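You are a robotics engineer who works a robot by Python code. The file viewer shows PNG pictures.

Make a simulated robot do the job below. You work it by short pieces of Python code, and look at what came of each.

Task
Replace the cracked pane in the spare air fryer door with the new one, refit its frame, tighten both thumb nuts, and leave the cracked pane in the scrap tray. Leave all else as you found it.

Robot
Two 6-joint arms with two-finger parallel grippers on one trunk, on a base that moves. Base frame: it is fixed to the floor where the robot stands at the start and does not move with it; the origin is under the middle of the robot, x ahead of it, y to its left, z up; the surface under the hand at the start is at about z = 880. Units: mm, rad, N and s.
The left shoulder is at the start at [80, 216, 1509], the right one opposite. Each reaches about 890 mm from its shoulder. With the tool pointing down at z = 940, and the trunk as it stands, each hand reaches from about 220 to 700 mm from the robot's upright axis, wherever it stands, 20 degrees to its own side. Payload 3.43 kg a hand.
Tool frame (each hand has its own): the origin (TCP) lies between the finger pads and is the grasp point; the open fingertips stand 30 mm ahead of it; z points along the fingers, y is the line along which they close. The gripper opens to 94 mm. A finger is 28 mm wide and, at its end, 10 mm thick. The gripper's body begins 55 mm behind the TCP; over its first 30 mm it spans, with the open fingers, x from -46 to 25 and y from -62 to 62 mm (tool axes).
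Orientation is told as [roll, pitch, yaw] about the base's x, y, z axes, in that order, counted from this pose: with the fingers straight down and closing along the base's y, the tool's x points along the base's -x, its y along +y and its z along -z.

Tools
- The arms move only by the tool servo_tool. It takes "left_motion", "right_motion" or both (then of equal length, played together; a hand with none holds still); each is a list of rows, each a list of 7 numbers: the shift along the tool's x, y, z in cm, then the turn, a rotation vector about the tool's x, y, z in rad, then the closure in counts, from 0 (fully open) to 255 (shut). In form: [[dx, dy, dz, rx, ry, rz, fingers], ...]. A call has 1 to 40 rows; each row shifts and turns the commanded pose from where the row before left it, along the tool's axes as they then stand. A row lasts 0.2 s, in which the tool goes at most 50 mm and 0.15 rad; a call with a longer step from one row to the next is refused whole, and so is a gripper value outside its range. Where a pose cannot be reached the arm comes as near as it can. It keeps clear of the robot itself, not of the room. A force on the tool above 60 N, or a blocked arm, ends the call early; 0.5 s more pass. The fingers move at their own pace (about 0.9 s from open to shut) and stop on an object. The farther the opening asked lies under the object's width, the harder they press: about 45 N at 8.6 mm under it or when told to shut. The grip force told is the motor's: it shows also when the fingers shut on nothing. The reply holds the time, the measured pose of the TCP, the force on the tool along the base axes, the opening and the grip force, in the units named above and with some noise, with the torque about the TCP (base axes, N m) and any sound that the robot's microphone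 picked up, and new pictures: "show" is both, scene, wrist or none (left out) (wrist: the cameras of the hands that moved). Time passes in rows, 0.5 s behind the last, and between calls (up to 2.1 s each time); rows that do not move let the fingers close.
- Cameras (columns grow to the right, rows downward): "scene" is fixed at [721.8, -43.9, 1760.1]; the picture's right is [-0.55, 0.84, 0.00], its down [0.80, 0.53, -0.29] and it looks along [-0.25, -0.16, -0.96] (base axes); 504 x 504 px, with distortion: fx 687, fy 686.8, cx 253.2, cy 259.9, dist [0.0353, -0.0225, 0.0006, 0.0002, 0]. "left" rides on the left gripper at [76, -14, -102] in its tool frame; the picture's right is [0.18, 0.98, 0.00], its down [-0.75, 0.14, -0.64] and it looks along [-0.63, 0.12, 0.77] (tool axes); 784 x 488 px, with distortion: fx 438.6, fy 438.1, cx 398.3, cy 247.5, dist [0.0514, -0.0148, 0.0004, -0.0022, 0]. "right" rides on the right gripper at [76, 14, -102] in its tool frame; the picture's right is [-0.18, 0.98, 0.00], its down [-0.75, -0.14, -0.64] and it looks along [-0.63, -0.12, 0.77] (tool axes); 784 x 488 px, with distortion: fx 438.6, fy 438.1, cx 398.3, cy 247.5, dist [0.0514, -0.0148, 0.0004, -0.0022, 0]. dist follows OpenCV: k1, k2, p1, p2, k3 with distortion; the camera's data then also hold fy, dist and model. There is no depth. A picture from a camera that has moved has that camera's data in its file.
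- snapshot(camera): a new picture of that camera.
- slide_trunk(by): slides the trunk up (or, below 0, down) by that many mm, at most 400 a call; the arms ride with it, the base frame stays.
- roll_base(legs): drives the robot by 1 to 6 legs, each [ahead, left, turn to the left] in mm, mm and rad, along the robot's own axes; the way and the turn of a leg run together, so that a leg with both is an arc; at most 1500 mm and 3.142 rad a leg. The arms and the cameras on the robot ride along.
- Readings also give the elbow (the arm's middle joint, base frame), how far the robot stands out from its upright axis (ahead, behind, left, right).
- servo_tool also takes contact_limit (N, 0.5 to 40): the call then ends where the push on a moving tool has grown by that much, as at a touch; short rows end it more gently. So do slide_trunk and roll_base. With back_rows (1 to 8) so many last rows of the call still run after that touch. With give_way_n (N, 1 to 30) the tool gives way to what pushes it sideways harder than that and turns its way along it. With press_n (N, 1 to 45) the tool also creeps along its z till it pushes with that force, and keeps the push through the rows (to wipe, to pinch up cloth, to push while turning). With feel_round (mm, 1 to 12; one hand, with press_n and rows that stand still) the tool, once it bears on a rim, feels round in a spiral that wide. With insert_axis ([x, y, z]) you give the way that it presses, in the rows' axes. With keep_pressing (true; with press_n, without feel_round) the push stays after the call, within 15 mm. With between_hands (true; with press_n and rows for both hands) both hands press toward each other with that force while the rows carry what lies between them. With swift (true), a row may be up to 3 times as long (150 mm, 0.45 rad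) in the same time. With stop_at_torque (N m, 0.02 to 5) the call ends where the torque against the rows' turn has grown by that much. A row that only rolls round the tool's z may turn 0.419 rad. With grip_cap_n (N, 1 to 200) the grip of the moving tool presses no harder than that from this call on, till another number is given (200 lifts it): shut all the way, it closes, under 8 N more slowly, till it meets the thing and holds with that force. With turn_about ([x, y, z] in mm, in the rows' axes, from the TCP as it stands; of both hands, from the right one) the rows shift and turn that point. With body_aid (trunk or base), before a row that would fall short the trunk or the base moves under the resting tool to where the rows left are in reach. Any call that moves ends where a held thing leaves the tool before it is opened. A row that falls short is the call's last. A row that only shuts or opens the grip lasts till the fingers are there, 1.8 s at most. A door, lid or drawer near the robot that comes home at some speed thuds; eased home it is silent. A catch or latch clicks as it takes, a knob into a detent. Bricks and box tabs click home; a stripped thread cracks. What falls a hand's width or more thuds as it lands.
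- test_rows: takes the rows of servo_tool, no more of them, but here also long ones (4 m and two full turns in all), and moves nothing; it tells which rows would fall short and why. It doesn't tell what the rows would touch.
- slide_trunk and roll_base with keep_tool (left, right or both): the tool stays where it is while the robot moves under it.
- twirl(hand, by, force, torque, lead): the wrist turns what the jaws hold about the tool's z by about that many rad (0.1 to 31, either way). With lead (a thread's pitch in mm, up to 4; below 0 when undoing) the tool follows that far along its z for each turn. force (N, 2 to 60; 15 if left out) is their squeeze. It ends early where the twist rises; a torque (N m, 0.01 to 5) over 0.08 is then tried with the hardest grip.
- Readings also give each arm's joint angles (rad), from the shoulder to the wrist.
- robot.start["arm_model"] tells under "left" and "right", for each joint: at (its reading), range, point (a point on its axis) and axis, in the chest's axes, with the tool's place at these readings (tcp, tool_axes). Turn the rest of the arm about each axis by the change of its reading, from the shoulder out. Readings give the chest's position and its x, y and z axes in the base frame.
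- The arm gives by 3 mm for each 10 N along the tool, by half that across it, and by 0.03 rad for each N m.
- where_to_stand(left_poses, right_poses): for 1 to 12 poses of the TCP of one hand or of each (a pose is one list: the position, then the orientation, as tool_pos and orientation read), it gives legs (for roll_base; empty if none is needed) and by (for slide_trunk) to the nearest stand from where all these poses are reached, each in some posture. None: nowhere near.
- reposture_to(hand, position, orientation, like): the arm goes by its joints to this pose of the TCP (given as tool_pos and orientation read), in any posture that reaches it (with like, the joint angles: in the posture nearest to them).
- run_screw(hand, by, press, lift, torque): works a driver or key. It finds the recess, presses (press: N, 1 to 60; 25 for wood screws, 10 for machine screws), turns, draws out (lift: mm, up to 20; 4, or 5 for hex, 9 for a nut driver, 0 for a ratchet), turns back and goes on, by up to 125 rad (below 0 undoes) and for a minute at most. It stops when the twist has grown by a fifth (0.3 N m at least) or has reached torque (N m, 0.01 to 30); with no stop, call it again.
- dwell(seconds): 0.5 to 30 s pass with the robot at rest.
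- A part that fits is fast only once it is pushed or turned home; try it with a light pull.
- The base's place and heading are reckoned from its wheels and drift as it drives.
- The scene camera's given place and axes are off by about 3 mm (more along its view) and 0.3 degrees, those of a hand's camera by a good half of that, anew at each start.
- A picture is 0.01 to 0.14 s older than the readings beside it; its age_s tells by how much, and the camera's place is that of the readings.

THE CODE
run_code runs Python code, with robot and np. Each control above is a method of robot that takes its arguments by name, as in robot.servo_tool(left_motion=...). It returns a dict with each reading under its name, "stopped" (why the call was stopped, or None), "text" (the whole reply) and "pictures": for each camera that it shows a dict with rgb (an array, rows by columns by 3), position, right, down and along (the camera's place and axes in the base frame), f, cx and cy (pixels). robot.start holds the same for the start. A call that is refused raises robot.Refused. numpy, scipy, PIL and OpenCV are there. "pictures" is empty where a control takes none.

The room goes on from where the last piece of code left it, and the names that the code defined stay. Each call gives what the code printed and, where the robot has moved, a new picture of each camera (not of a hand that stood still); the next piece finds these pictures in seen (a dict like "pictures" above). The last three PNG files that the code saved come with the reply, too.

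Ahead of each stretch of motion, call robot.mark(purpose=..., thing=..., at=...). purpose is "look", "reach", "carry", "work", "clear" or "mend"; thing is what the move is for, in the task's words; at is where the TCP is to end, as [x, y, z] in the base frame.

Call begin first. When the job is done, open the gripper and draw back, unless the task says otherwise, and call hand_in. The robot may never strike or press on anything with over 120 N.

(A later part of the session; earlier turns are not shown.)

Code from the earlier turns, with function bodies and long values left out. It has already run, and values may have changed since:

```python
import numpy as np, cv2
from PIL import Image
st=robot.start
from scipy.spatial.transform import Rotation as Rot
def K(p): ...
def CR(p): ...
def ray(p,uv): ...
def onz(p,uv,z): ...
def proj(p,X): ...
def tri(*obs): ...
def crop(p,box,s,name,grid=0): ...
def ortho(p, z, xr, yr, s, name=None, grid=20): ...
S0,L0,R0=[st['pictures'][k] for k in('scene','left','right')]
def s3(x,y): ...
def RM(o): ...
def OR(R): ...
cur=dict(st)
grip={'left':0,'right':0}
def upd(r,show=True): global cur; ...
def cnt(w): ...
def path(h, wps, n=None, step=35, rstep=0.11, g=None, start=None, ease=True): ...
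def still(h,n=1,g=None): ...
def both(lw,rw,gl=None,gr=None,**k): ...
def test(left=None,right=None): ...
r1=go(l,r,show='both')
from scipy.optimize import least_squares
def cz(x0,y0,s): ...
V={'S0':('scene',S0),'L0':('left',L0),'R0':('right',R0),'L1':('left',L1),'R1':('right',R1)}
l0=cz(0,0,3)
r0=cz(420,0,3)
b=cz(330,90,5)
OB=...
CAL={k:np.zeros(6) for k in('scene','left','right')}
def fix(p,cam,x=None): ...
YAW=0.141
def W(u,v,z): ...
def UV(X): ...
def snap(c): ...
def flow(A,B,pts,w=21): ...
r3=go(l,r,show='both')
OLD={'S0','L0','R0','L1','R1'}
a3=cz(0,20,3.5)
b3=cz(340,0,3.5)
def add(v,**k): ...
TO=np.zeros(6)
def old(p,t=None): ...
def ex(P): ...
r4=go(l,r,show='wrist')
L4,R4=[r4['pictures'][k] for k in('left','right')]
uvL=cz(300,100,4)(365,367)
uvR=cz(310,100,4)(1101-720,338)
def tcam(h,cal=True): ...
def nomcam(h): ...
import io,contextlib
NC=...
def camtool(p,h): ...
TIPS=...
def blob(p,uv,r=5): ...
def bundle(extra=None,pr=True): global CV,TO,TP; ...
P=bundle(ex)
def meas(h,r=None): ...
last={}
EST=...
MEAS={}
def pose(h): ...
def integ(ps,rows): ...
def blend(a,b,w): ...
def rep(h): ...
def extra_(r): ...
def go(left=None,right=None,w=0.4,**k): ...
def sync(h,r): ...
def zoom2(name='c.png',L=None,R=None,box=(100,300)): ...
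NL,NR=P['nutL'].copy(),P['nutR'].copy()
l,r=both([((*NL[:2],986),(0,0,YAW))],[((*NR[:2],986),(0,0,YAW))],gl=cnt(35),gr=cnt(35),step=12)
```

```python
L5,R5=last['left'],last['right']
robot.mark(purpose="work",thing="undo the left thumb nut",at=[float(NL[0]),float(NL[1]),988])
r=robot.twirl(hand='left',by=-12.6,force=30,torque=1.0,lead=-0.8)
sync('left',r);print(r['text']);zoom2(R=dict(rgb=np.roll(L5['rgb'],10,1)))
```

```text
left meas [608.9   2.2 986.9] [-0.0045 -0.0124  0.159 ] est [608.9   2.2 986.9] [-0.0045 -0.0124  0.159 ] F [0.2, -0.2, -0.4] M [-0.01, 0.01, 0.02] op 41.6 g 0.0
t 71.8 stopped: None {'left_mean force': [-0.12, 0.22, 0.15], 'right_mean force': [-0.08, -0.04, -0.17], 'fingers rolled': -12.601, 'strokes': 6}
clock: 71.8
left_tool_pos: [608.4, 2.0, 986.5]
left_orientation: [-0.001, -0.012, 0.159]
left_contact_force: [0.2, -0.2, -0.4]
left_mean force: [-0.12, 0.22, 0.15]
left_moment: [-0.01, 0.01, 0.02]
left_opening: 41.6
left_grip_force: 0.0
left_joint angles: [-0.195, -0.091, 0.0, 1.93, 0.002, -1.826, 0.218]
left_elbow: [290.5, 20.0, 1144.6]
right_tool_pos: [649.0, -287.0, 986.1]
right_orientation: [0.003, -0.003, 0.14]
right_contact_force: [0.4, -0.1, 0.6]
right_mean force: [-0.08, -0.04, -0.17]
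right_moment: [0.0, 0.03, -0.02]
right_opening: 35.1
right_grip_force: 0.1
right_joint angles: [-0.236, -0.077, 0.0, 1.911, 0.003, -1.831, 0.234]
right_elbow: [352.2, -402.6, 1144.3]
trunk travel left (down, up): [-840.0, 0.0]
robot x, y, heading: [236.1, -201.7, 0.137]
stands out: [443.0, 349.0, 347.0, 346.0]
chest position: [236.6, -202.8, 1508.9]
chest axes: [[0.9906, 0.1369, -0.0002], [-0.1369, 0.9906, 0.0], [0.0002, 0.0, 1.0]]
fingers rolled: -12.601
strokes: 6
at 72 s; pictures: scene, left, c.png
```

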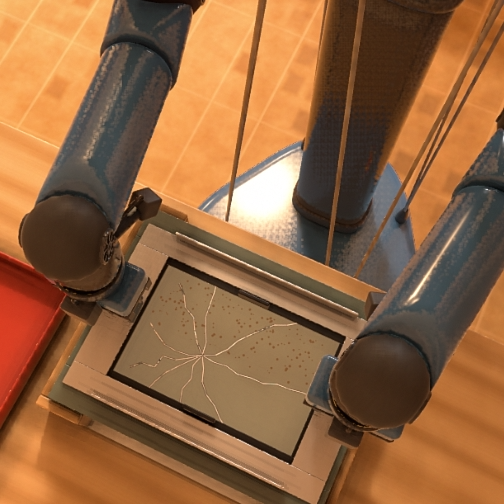

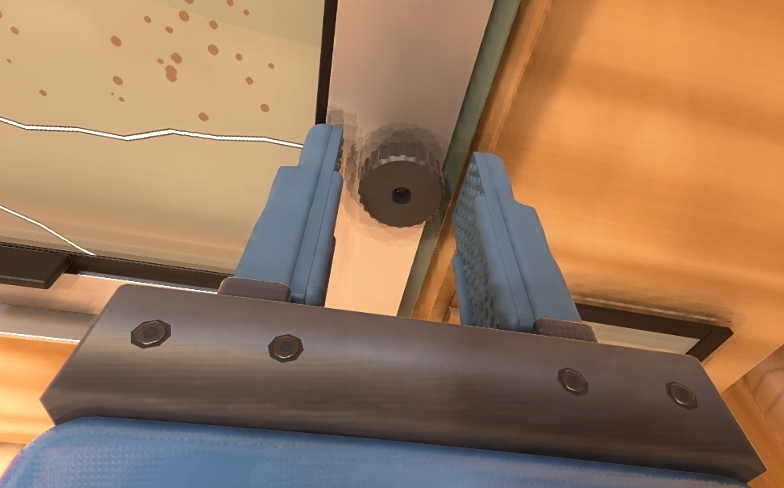

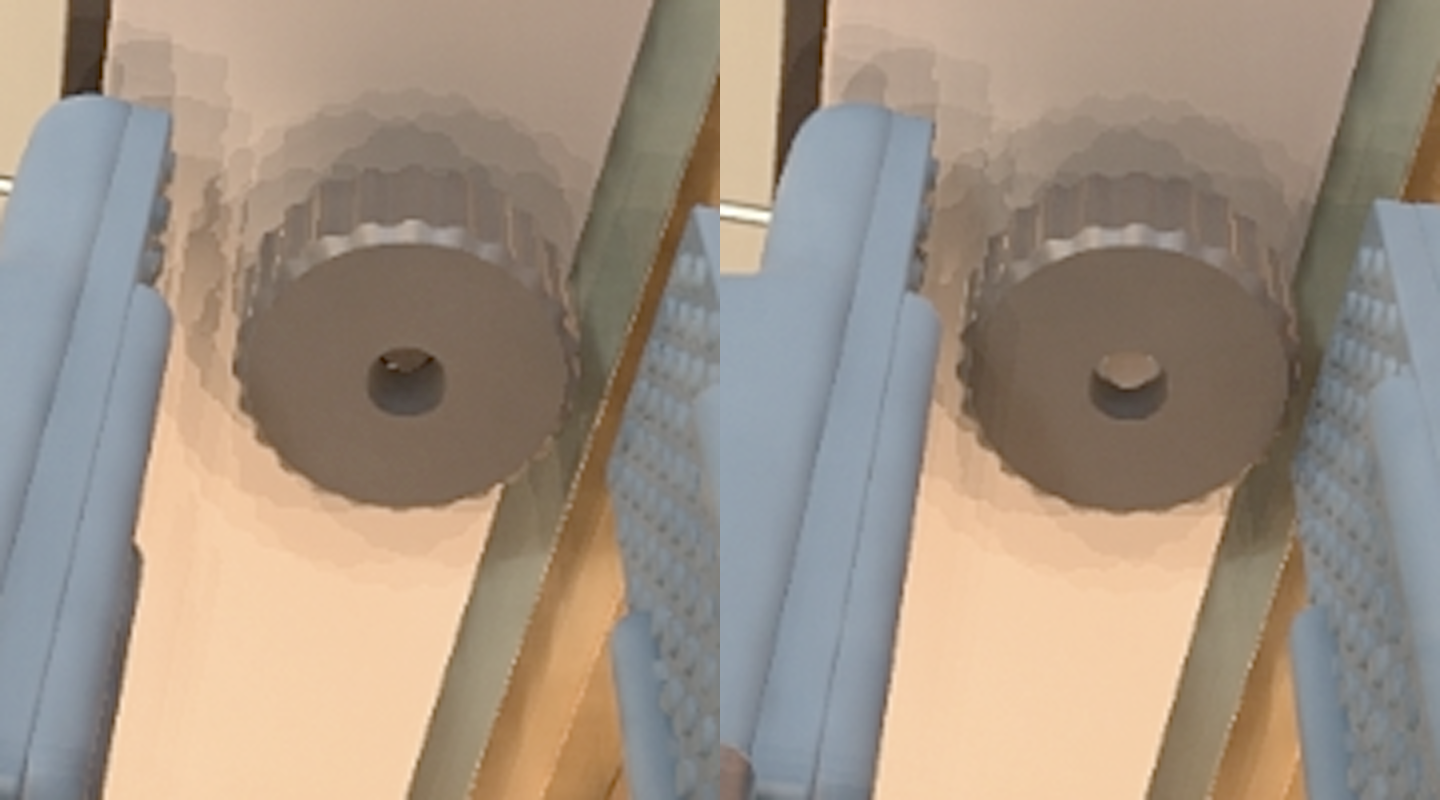

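```python
L6=last['left']
def pnp(p,h,pts):
    # refine camera pose on known marks, with the reported pose as prior
    q0=fix(p,h)
    def f(x):
        q=fix(q0,h,x);return np.r_[((proj(q,[P[n] for n in pts])-np.array(list(pts.values())))/.4).ravel(),x/np.array([.7]*3+[.002]*3)]
    s=least_squares(f,np.zeros(6));return fix(q0,h,s.x)
def marks(p,h):
    q=fix(p,h);ns=('d1','d2','d3') if h=='left' else ('d4',)
    o={}
    for n in ns:
        uv=proj(q,P[n])[0];uv=blob(p,uv,8);o[n]=blob(p,uv,8)
    return o
def nut_z(p,h,uv):
    q=pnp(p,h,marks(p,h));N=NL if h=='left' else NR
    zs=np.arange(960,990,.05);e=np.linalg.norm(proj(q,[(N[0],N[1],z) for z in zs])-np.array(uv),axis=1);return zs[e.argmin()].round(2),e.min().round(1)
print(nut_z(L4,'left',uvL),nut_z(L5,'left',cz(300,100,4)(408,385)),nut_z(L6,'left',cz(300,100,4)(406,382)))
```

```text
(np.float64(967.75), np.float64(0.4)) (np.float64(967.7), np.float64(0.0)) (np.float64(969.5), np.float64(0.7))
at 72 s; pictures: none, as the robot has not moved
```

```python
r=robot.twirl(hand='left',by=-31,force=20,torque=1.0,lead=-0.9)
sync('left',r);zoom2(R=dict(rgb=np.roll(L5['rgb'],10,1)))
```

```text
left meas [609.2   3.5 993.8] [-0.0205  0.0099  2.5951] est [609.2   3.5 993.8] [-0.0205  0.0099  2.5951] F [0.6, 0.3, 0.2] M [0.04, 0.01, -0.05] op 26.6 g 17.5
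t 130.9 stopped: it has come off its thread and is still held {'fingers rolled': -15.01, 'strokes': 6}
at 131 s; pictures: scene, left, c.png
```

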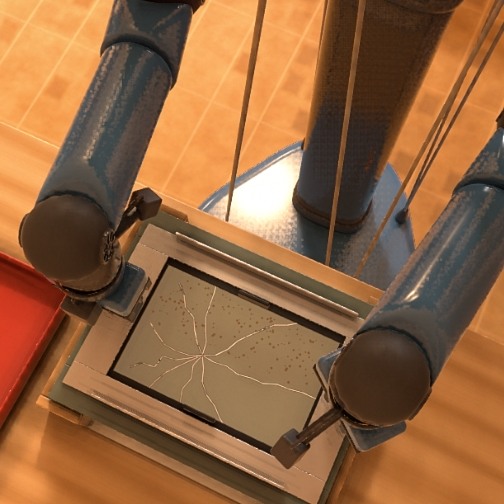

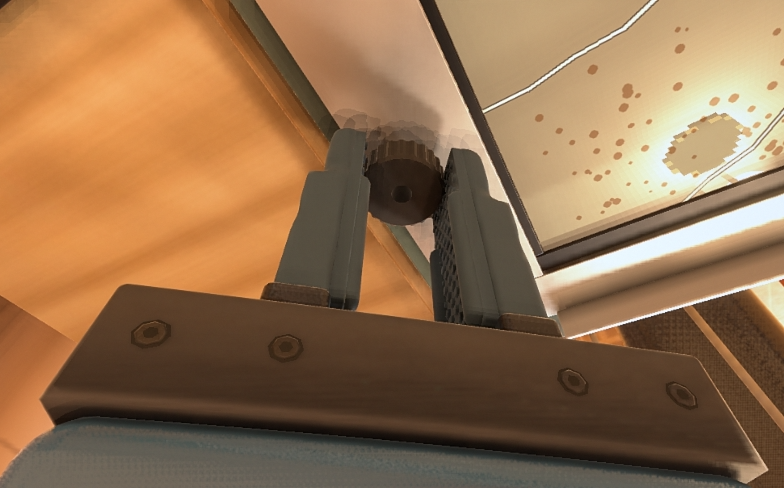

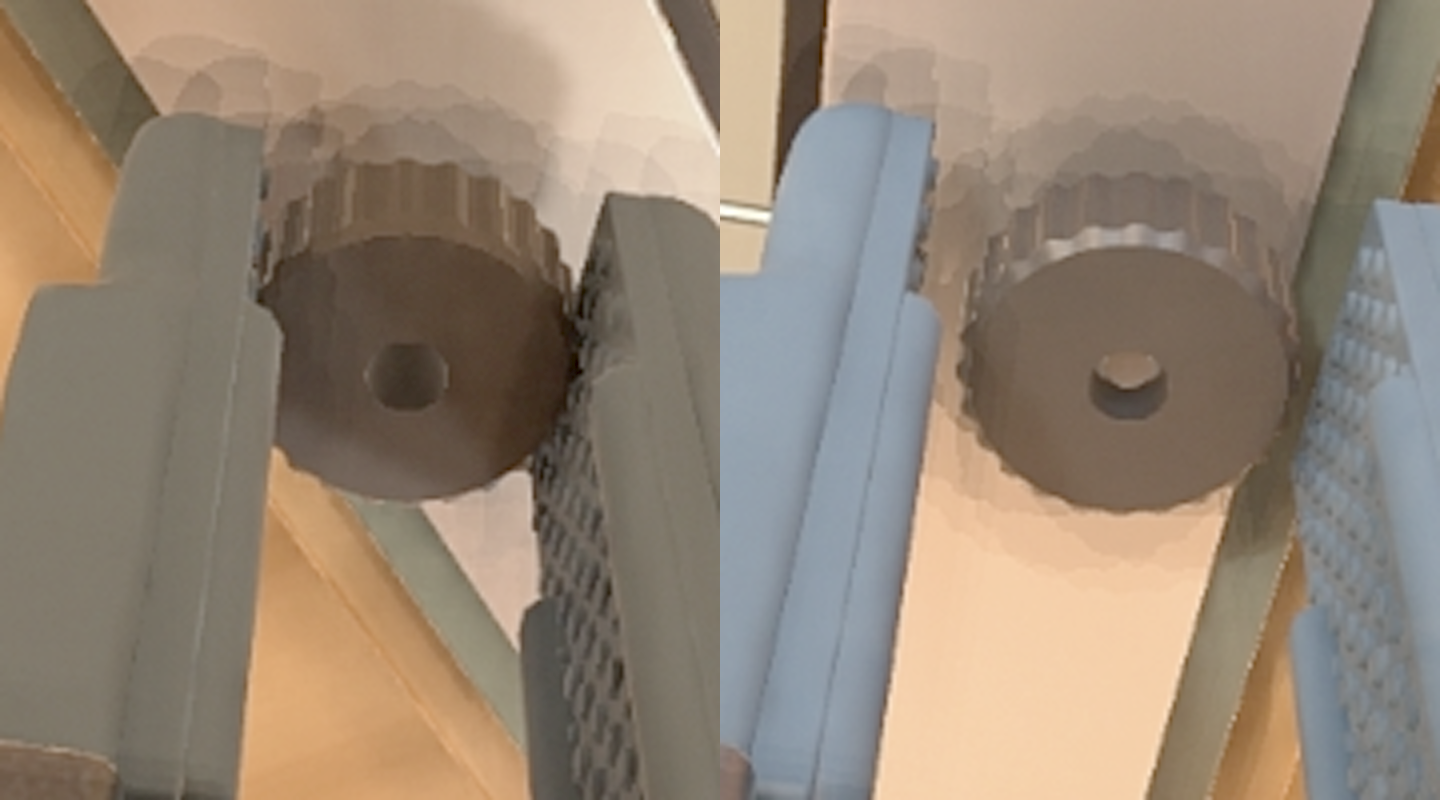

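```python
L7=last['left'];offL=MEAS['left'];grip['left']=255
robot.mark(purpose="work",thing="undo the right thumb nut",at=[float(NR[0]),float(NR[1]),993])
r=robot.twirl(hand='right',by=-31,force=25,torque=1.0,lead=-0.9)
sync('right',r);zoom2();print(r['text'])
```

```text
right meas [ 651.2 -286.8  987.3] [ 0.0056 -0.005   2.9292] est [ 651.2 -286.8  987.3] [ 0.0056 -0.005   2.9292] F [-1.1, 0.9, 0.2] M [0.02, -0.01, 0.02] op 41.9 g 0.0
t 191.9 stopped: None {'left_mean force': [-0.37, 0.01, -0.31], 'right_mean force': [-0.01, 0.23, 0.21], 'fingers rolled': -15.359, 'strokes': 6}
clock: 191.9
left_tool_pos: [608.7, 2.7, 995.9]
left_orientation: [-0.019, 0.01, 2.598]
left_contact_force: [-1.0, -0.4, -0.1]
left_mean force: [-0.37, 0.01, -0.31]
left_moment: [-0.04, 0.01, 0.01]
left_opening: 26.1
left_grip_force: 43.1
left_joint angles: [-0.202, -0.089, 0.0, 1.953, -0.012, -1.845, 2.658]
left_elbow: [290.3, 20.2, 1143.9]
right_tool_pos: [650.7, -286.2, 987.9]
right_orientation: [0.006, -0.008, 2.929]
right_contact_force: [-1.1, 0.9, 0.2]
right_mean force: [-0.01, 0.23, 0.21]
right_moment: [0.02, -0.01, 0.02]
right_opening: 41.9
right_grip_force: 0.0
right_joint angles: [-0.236, -0.066, 0.0, 1.906, 0.0, -1.848, -2.557]
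right_elbow: [358.1, -402.8, 1144.4]
trunk travel left (down, up): [-840.0, 0.0]
robot x, y, heading: [236.1, -201.7, 0.137]
stands out: [494.0, 349.0, 347.0, 346.0]
chest position: [236.5, -202.8, 1508.9]
chest axes: [[0.9906, 0.1369, -0.0001], [-0.1369, 0.9906, 0.0], [0.0001, 0.0, 1.0]]
fingers rolled: -15.359
strokes: 6
at 192 s; pictures: scene, right, c.png
```

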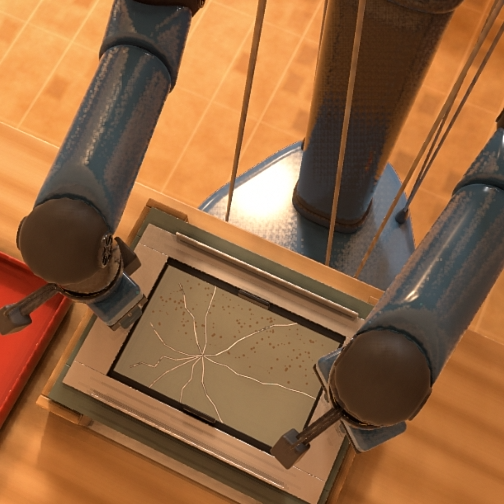

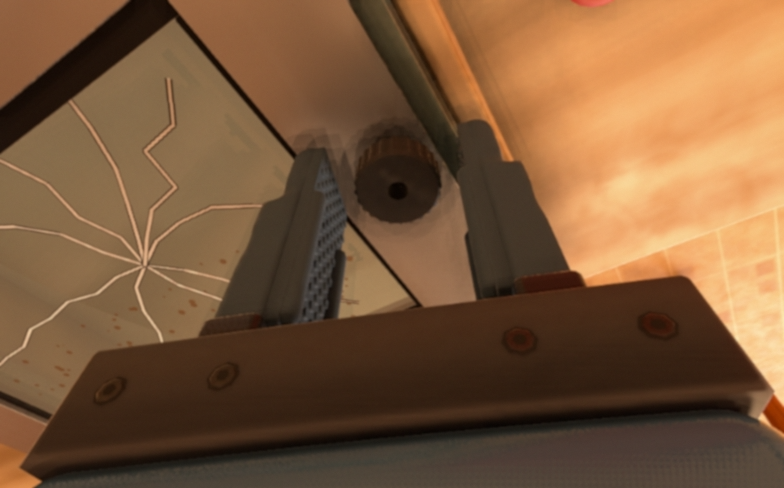

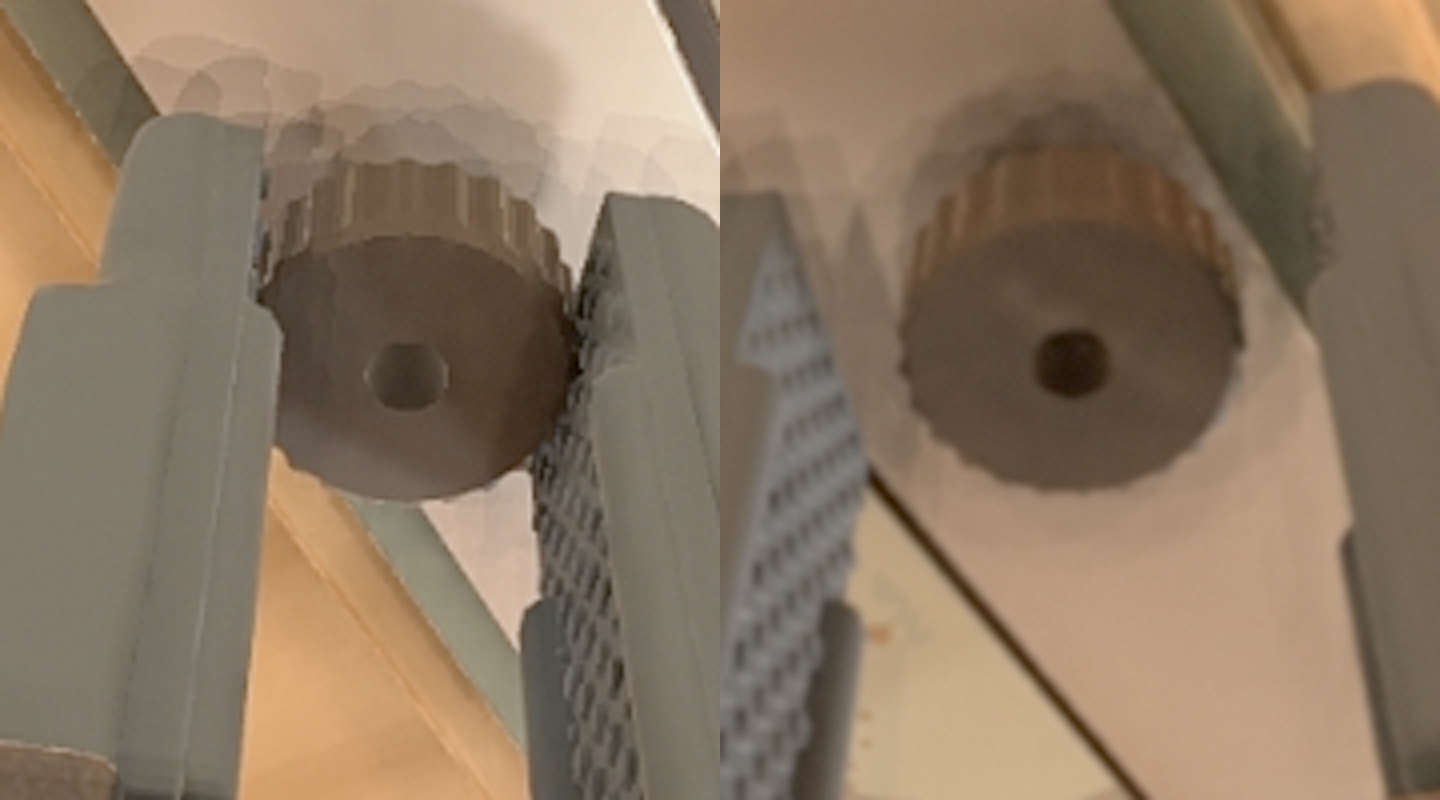

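```python
R6=last['right']
r=robot.twirl(hand='right',by=-16,force=20,torque=1.0,lead=-0.9)
sync('right',r);last['left']=snap('left');zoom2()
```

```text
right meas [ 651.1 -286.8  993. ] [ 0.0115 -0.0077  2.9327] est [ 651.1 -286.8  993. ] [ 0.0115 -0.0077  2.9327] F [0.7, -1.1, 0.3] M [0.03, 0.02, -0.01] op 26.6 g 17.4
t 246.8 stopped: it has come off its thread and is still held {'fingers rolled': -12.566, 'strokes': 5}
at 247 s; pictures: scene, right, c.png
```

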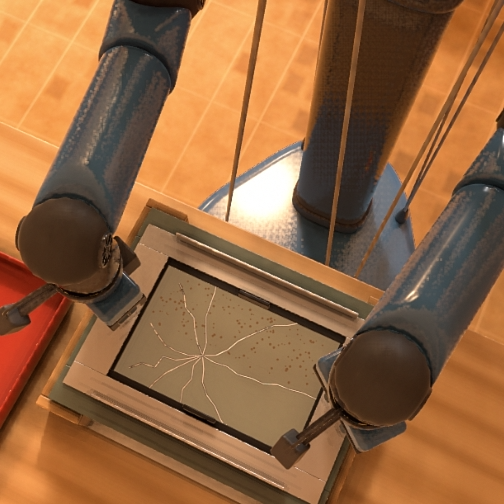

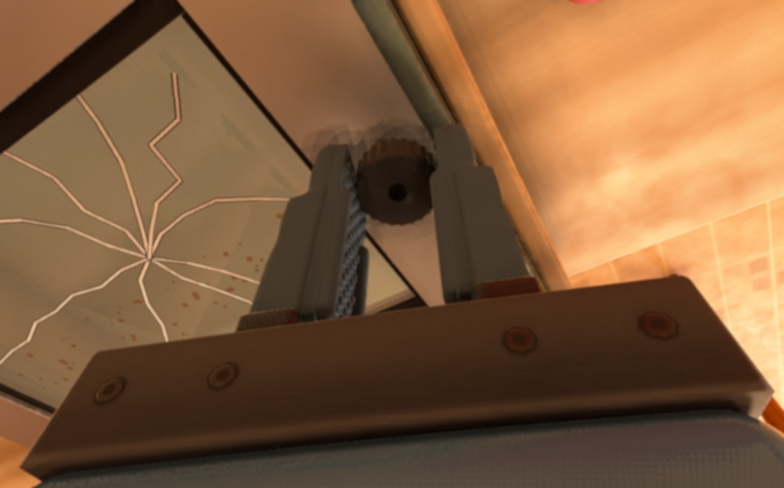

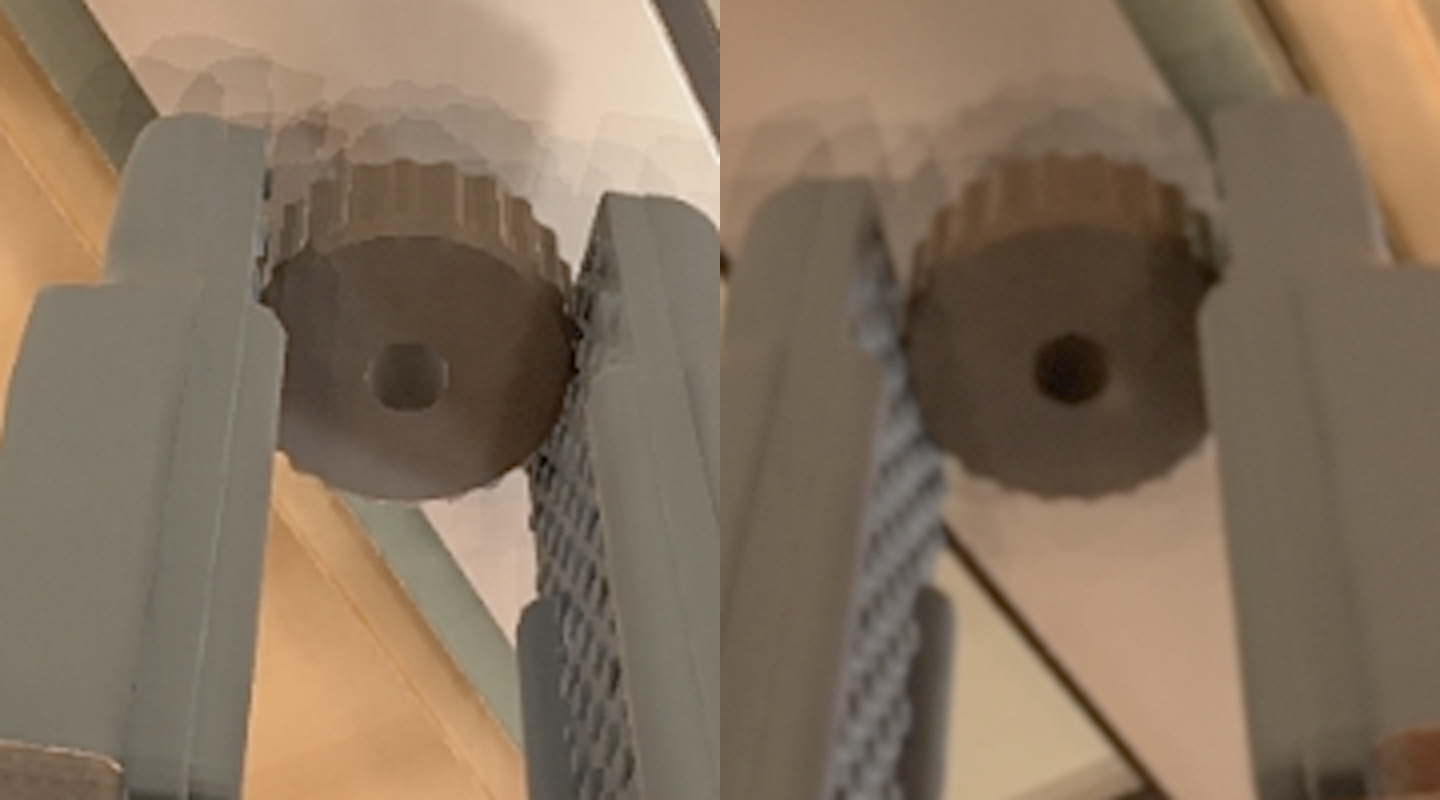

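```python
R7=last['right'];L7=last['left'];offR=MEAS['right'];grip['right']=255
offL=blend(offL,camtool(L7,'left'),0.5);EST['left']=offL
def overlay(p,h,name,box=None,s=2,pts=None):
    q=fix(p,h) if h!='scene' else old(fix(p,h));x0,y0,x1,y1=box or(0,0,p['rgb'].shape[1],p['rgb'].shape[0])
    im=cv2.resize(p['rgb'][y0:y1,x0:x1],None,fx=s,fy=s,interpolation=cv2.INTER_CUBIC)
    for n,X in (pts or P).items():
        if (np.array(X)-q['position'])@q['along']<20: continue
        u,v=proj(q,X)[0];U,Vv=int(round((u-x0+.5)*s)),int(round((v-y0+.5)*s))
        if 0<U<im.shape[1] and 0<Vv<im.shape[0]: cv2.circle(im,(U,Vv),2,(0,255,0),-1);cv2.putText(im,n,(U+5,Vv-5),0,.45,(0,255,255),1)
    Image.fromarray(im).save(name)
overlay(L7,'left','a.png',(400,0,784,340),4);overlay(R6,'right','b.png',(0,0,440,420),3)
```

```text
at 247 s; pictures: a.png, b.png
```

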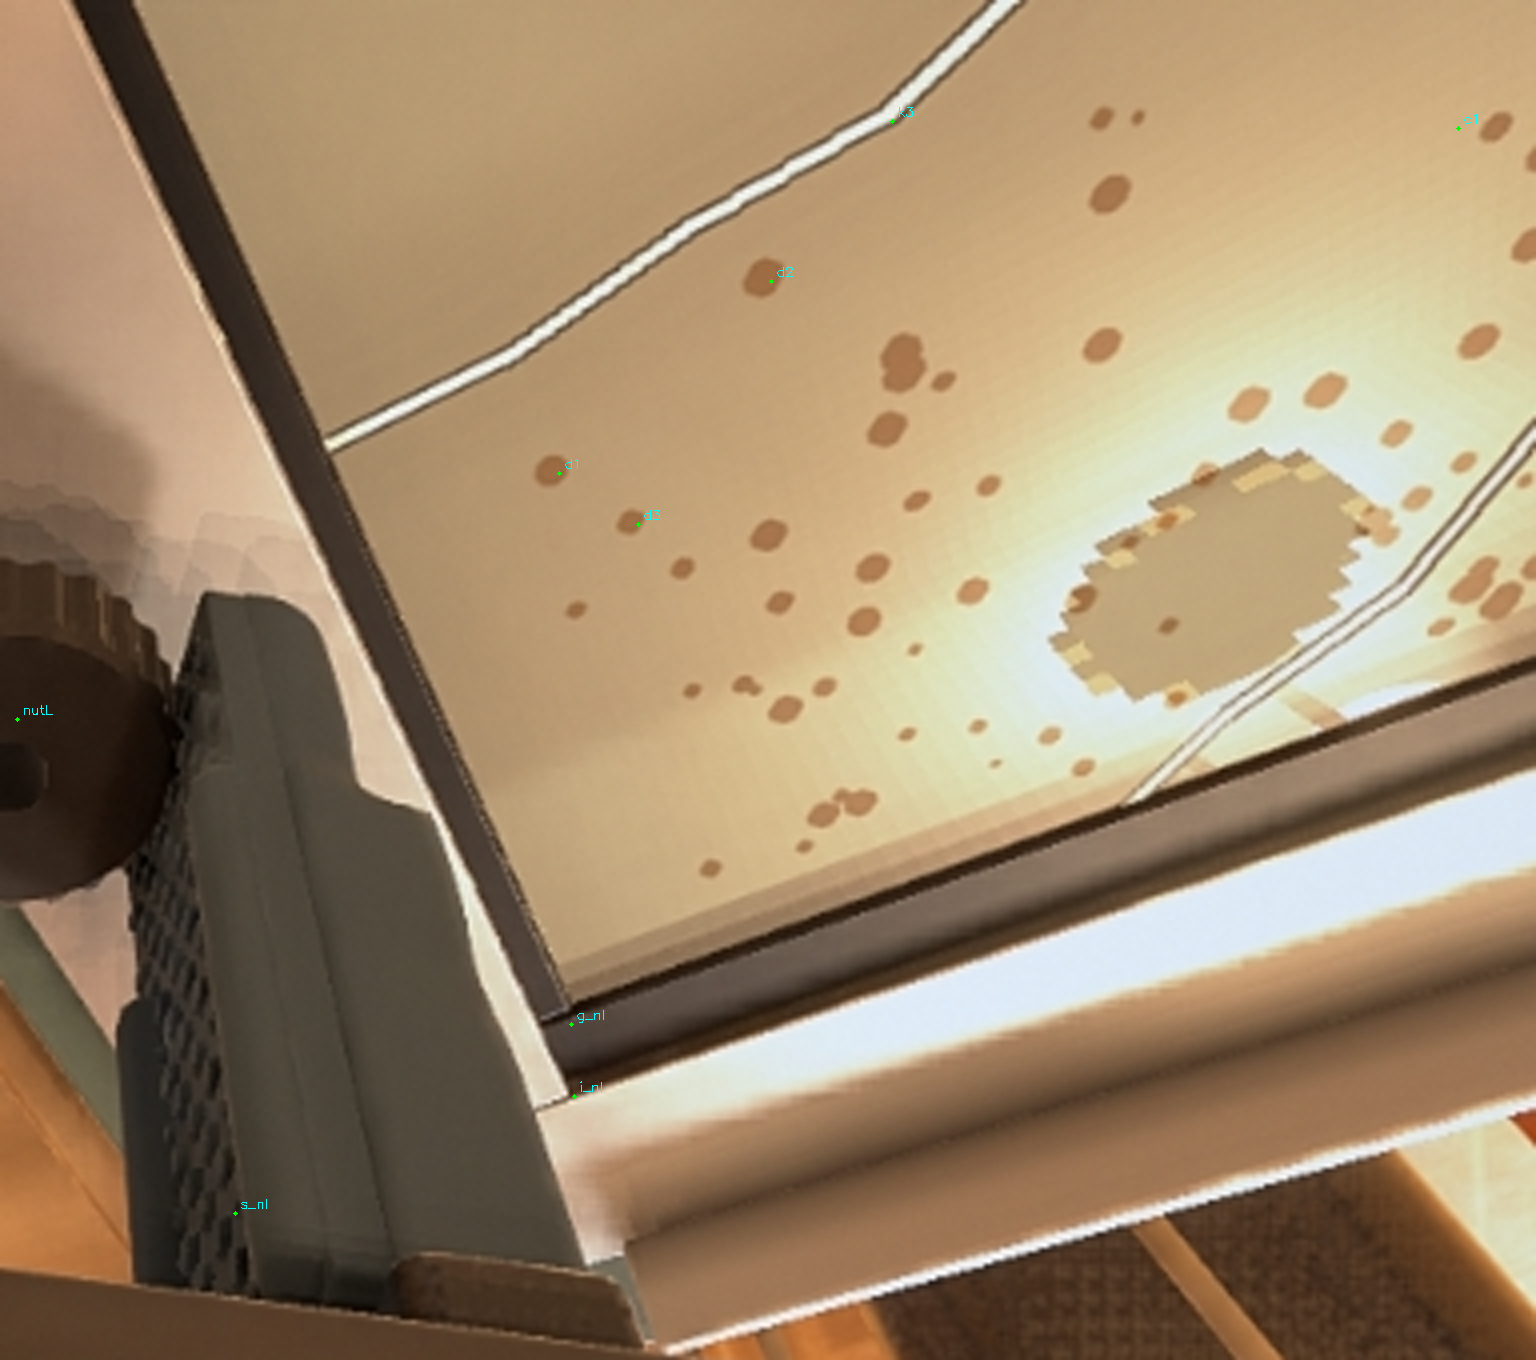

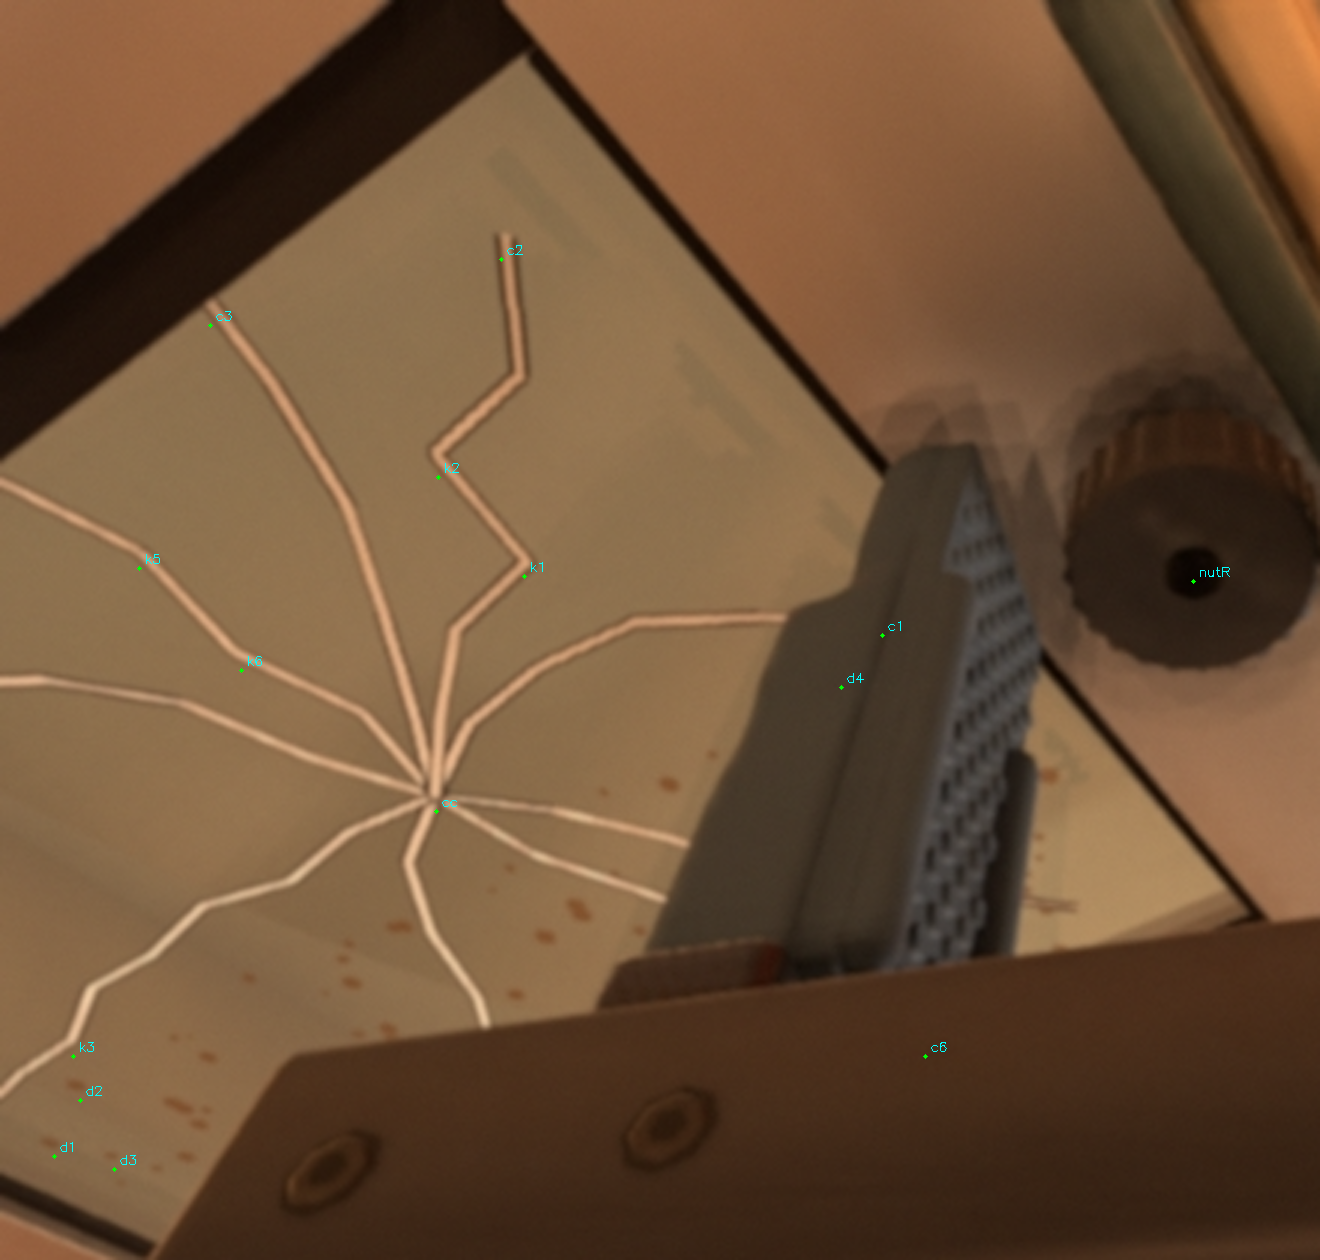

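```python
V.update({'L7':('left',L7),'R6':('right',R6),'R7':('right',R7),'L5':('left',L5),'R5':('right',R5)})
e=cz(400,0,4);f_=cz(0,0,3)
add('L7',d1=e(551,469),d2=e(764,277),d3=e(630,521),k3=e(888,113),i_nl=e(569,1097),g_nl=e(571,1005))
add('R6',c2=f_(505,233),k2=f_(435,453),k1=f_(527,561),k5=f_(143,554),k6=f_(238,655),cc=f_(435,797),k3=f_(72,1039),d2=f_(76,1085),d1=f_(50,1142),c3=f_(209,301))
ns=['c2','k2','k1','cc','k6'];q=flow(R6,R7,[OB[n]['R6'] for n in ns],25)
add('R7',**dict(zip(ns,q)))
add('L5',**marks(L5,'left'),nutL=cz(300,100,4)(408,385));add('R5',**marks(R5,'right'),nutR=cz(310,100,4)(1059-720,358),cc=flow(R4,R5,[(760,123)])[0])
P=bundle(ex)
```

```text
cost 70.81153014754044 {'scene': array([ 0.4511, -0.9649, -0.3975,  0.0007,  0.0036,  0.0024]), 'left': array([-1.6851, -0.5007, -1.3834, -0.0006,  0.0016, -0.004 ]), 'right': array([ 0.9066,  0.7655,  0.2042,  0.002 , -0.0002, -0.0013])} [ 4.0673 -1.7235  0.1028  0.0001 -0.      0.0005] [-0.23  0.97 -0.15]
S0 [ 0. -0. -0.  0.  0.  0.]
L0 [-0.204   0.8777 -0.144  -0.0024  0.0001 -0.0011]
R0 [-0.1642  0.2064  0.0961 -0.0004 -0.0005  0.0005]
L1 [ 0.3909 -0.1729 -0.0107  0.0007  0.0009 -0.0001]
R1 [-0.065  -0.3052 -0.1643  0.0009 -0.0001 -0.0002]
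L2 [ 0.0015  0.1488  0.0621 -0.0003 -0.0002 -0.0002]
R2 [-0.1729  0.2938 -0.391  -0.0003  0.0001  0.0002]
L3 [-0.4863  0.3012  0.6317 -0.0002 -0.0001 -0.0004]
R3 [-0.3836  0.0427  1.0115  0.     -0.0015 -0.0004]
L4 [ 0.2488 -0.1029 -0.0922  0.0002  0.0002  0.0001]
R4 [ 0.1335 -0.0135  0.2211 -0.     -0.0004  0.0006]
L7 [ 0.2032 -0.4596 -0.1857  0.0007  0.0002  0.    ]
R6 [-0.1601  0.5989  0.1227 -0.0008  0.0004 -0.0012]
R7 [-0.8209  0.2408 -0.0197 -0.0001 -0.0009 -0.0001]
L5 [ 0.5047 -0.5827  0.0212  0.0007  0.0006  0.0005]
R5 [-0.6907 -0.3081 -0.5874  0.0007 -0.0001 -0.0008]
nutL [609.2   3.1 967.1] {}
nutR [ 650.8 -286.8  967.2] {}
i_fl [691.8 -13.4 952.2] {}
s_fl [686.7  27.8 952.2] {}
i_nl [533.8 -36.  952.3] {}
s_nl [528.1   4.8 952.2] {}
g_nl [543.3 -38.5 948.4] {}
o_nr [ 545.5 -315.7  952.2] {}
s_nr [ 573.3 -312.1  952.4] {}
s_fr [ 733.2 -289.   952. ] {}
o_fr [ 759.6 -285.6  952.4] {}
c1 [ 647.3 -241.7  947.8] {}
c2 [ 704.3 -231.4  947.6] {'R2': [-1.6, 1.2]}
c3 [ 710.1 -198.   947.9] {}
c4 [ 704.2 -158.4  948. ] {}
k1 [ 671.8 -206.1  948. ] {}
k2 [ 687.3 -206.5  947.8] {}
c5 [ 696.8 -103.5  947.9] {}
c6 [ 567.5 -201.4  947.8] {}
tabF_l [ 701.7 -113.   964.2] {'S0': [-0.7, -1.8]}
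tabF_r [ 708.2 -148.6  962.2] {'S0': [1.2, -0.2]}
ribF_l [717.7  -7.7 967.8] {}
np_g_nr [714.3 112.4 896.6] {}
np_b_nr [705.8  95.1 892.5] {}
rest_nr [712.2  83.1 882.4] {}
rail_nr [740.3  86.7 890. ] {}
o_fl [714.1  32.6 952.3] {}
d1 [605.7 -46.5 947.9] {}
d2 [616.1 -65.2 948. ] {}
d3 [598.4 -52.4 948. ] {}
k3 [625.3 -74.9 947.9] {}
cc [ 645.3 -167.6  947.9] {}
d4 [ 642.2 -232.1  948. ] {}
i_fr [ 725.7 -247.7  952.3] {}
k5 [ 690.1 -165.3  948.2] {}
k6 [ 674.3 -163.3  948. ] {}
at 247 s; pictures: none, as the robot has not moved
```

```python
NL,NR=P['nutL'].copy(),P['nutR'].copy()
D=(NL[:2]+NR[:2])/2;YAW=float(np.arctan2(NR[0]-NL[0],NL[1]-NR[1]));print(D,YAW,{n:UV(P[n]) for n in P if n[:2] in('i_','o_','s_','ta','ri','g_','np','re','ra')})
def Rz(a): return Rot.from_rotvec([0,0,a]).as_matrix()
def chain(h,segs,g=None):
    rows=[];ps=pose(h)
    for s in segs:
        rr=path(h,start=ps,**{'g':g,**s});ps=integ(ps,rr);rows+=rr
    return rows
pl,Rl=pose('left');pr_,Rr=pose('right')
Rl2=Rz(1.2-OR(Rl)[2])@Rl;Rr2=Rz(YAW+np.pi/2-OR(Rr)[2])@Rr
def mid(Ra,Rb,t): return blend((np.zeros(3),Ra),(np.zeros(3),Rb),t)[1]
l=chain('left',[dict(wps=[(pl+[0,0,18],Rl)],n=3,ease=False),dict(wps=[(W(-35,215,1012),mid(Rl,Rl2,.4)),(W(-65,255,975),mid(Rl,Rl2,.75)),(W(-70,260,922),Rl2)],n=13)])
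r=chain('right',[dict(wps=[(pr_+[0,0,19],Rr)],n=3,ease=False),dict(wps=[(W(-45,-215,1012),mid(Rr,Rr2,.4)),(W(-80,-255,975),mid(Rr,Rr2,.75)),(W(-85,-260,922),Rr2)],n=13)])
print(np.abs(np.array(l)[:,:6]).max(0),np.abs(np.array(r)[:,:6]).max(0))
test(l,r)
```

```text
[ 630.01699091 -141.87531546] 0.14269147273976668 {'i_fl': array([ 79.4, 118.4, 952.2]), 's_fl': array([ 80.3, 159.9, 952.2]), 'i_nl': array([-80.2, 118.5, 952.3]), 's_nl': array([-80. , 159.7, 952.2]), 'g_nl': array([-71.2, 114.7, 948.4]), 'o_nr': array([-108.4, -160.1,  952.2]), 's_nr': array([ -80.4, -160.4,  952.4]), 's_fr': array([  81.2, -160.3,  952. ]), 'o_fr': array([ 107.9, -160.6,  952.4]), 'tabF_l': array([ 75.1,  18.4, 964.2]), 'tabF_r': array([ 76.4, -17.8, 962.2]), 'ribF_l': array([105.9, 120.4, 967.8]), 'np_g_nr': array([119.6, 239.7, 896.6]), 'np_b_nr': array([108.7, 223.8, 892.5]), 'rest_nr': array([113.3, 211. , 882.4]), 'rail_nr': array([141.7, 210.6, 890. ]), 'o_fl': array([108. , 160.8, 952.3]), 'i_fr': array([  79.6, -118.3,  952.3])}
[1.59880051 0.68840068 1.94632321 0.00107609 0.00221877 0.11623734] [0.39713864 1.84081044 1.9513974  0.00078722 0.00117228 0.10159514]
every row is in reach
at 247 s; pictures: scene
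```

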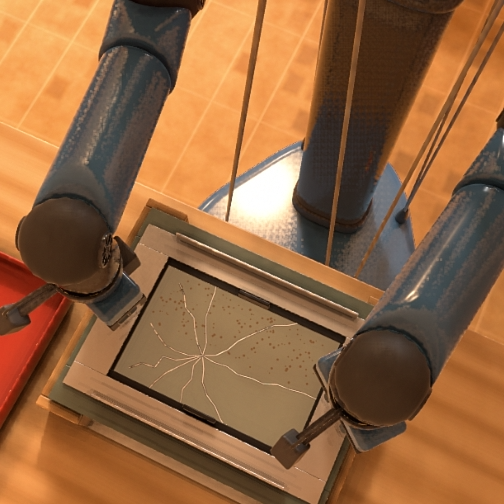

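```python
robot.mark(purpose="carry",thing="both thumb nuts to the bench",at=[float(x) for x in W(-70,260,914)])
go(l,r)
l,r=both([(W(-70,260,911),Rl2)],[(W(-85,-260,911),Rr2)],n=6,ease=False)
rr=go(l,r,contact_limit=4);zoom2()
```

```text
left meas [523.8 103.9 922.8] [-0.0195  0.0126  1.2031] est [523.8 104.9 922.3] [-0.0193  0.0106  1.2012] F [0.5, 0.2, 0.1] M [-0.02, 0.05, 0.0] op 26.2 g 42.8
  right meas [ 583.1 -410.1  922.6] [ 0.0132 -0.0063  1.7158] est [ 582.9 -410.8  922.2] [ 0.0122 -0.0072  1.7144] F [-0.5, 0.5, -0.4] M [0.01, 0.06, 0.0] op 26.3 g 43.0
t 250.5 stopped: None {}
Traceback (most recent call last):
  File "code26", line 4, in <module>
    l,r=both([(W(-70,260,911),Rl2)],[(W(-85,-260,911),Rr2)],n=6,ease=False)
        ~~~~^^^^^^^^^^^^^^^^^^^^^^^^^^^^^^^^^^^^^^^^^^^^^^^^^^^^^^^^^^^^^^^
  File "code4", line 38, in both
    return path('left',lw,n=n,g=gl,**k),path('right',rw,n=n,g=gr,**k)
           ~~~~^^^^^^^^^^^^^^^^^^^^^^^^
TypeError: path() got multiple values for keyword argument 'n'
at 250 s; pictures: scene, right, left
```

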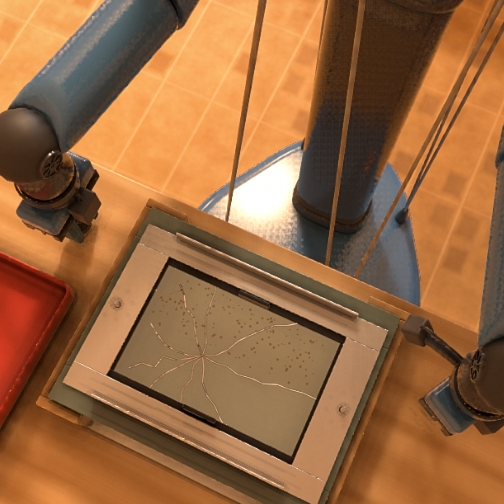

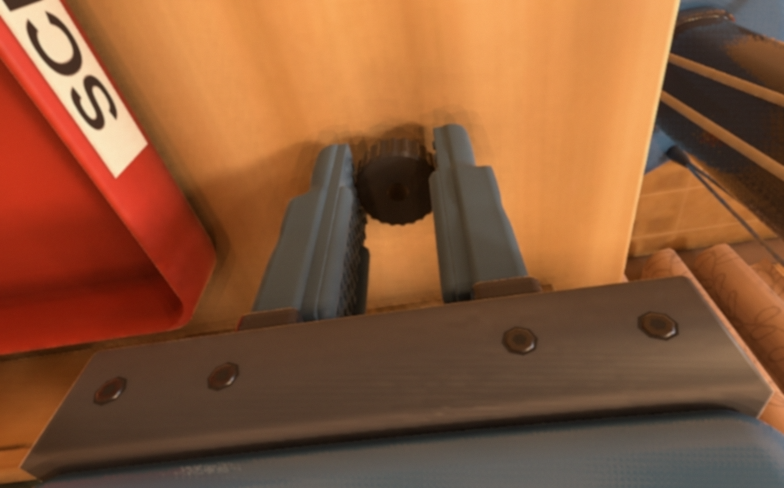

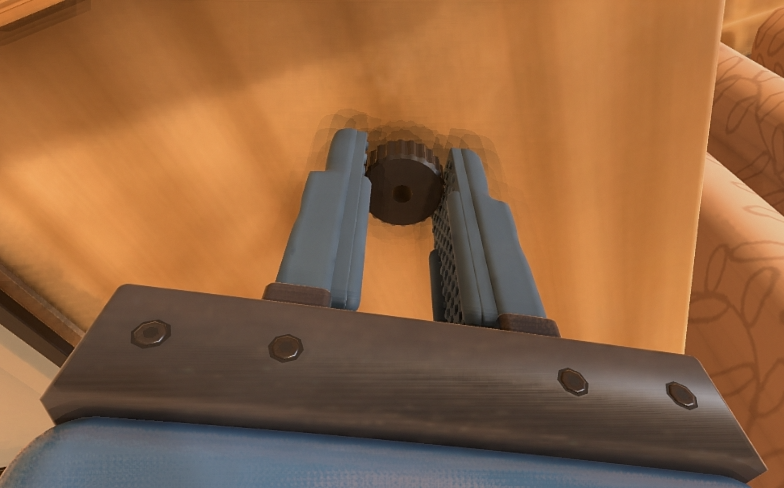

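```python
def both(lw,rw,gl=None,gr=None,n=None,**k):
    n=n or max(len(path('left',lw,**k)),len(path('right',rw,**k)))
    return path('left',lw,n=n,g=gl,**k),path('right',rw,n=n,g=gr,**k)
l,r=both([(W(-70,260,910),Rl2)],[(W(-85,-260,910),Rr2)],n=6,ease=False)
rr=go(l,r,contact_limit=4);zoom2()
```

```text
left meas [524.1 105.5 912.7] [-0.0191  0.0119  1.1969] est [524.1 105.5 912.7] [-0.0191  0.0119  1.1969] F [-1.2, -0.4, 0.2] M [0.02, -0.01, -0.02] op 26.2 g 42.7
  right meas [ 583.9 -411.6  913.6] [ 0.0138 -0.0043  1.7176] est [ 583.9 -411.6  913.6] [ 0.0138 -0.0043  1.7176] F [-0.7, 0.4, -0.1] M [0.03, 0.02, 0.0] op 26.3 g 43.0
t 252.3 stopped: stopped in row 6 (left hand): the force on the tool changed by as much as was asked; the commanded pose now lies on the row's line, as far along as the tool got {'stopped in row 6 (left hand)': "the force on the tool changed by as much as was asked; the commanded pose now lies on the row's line, as far along as the tool got"}
at 252 s; pictures: scene, right, left, c.png
```

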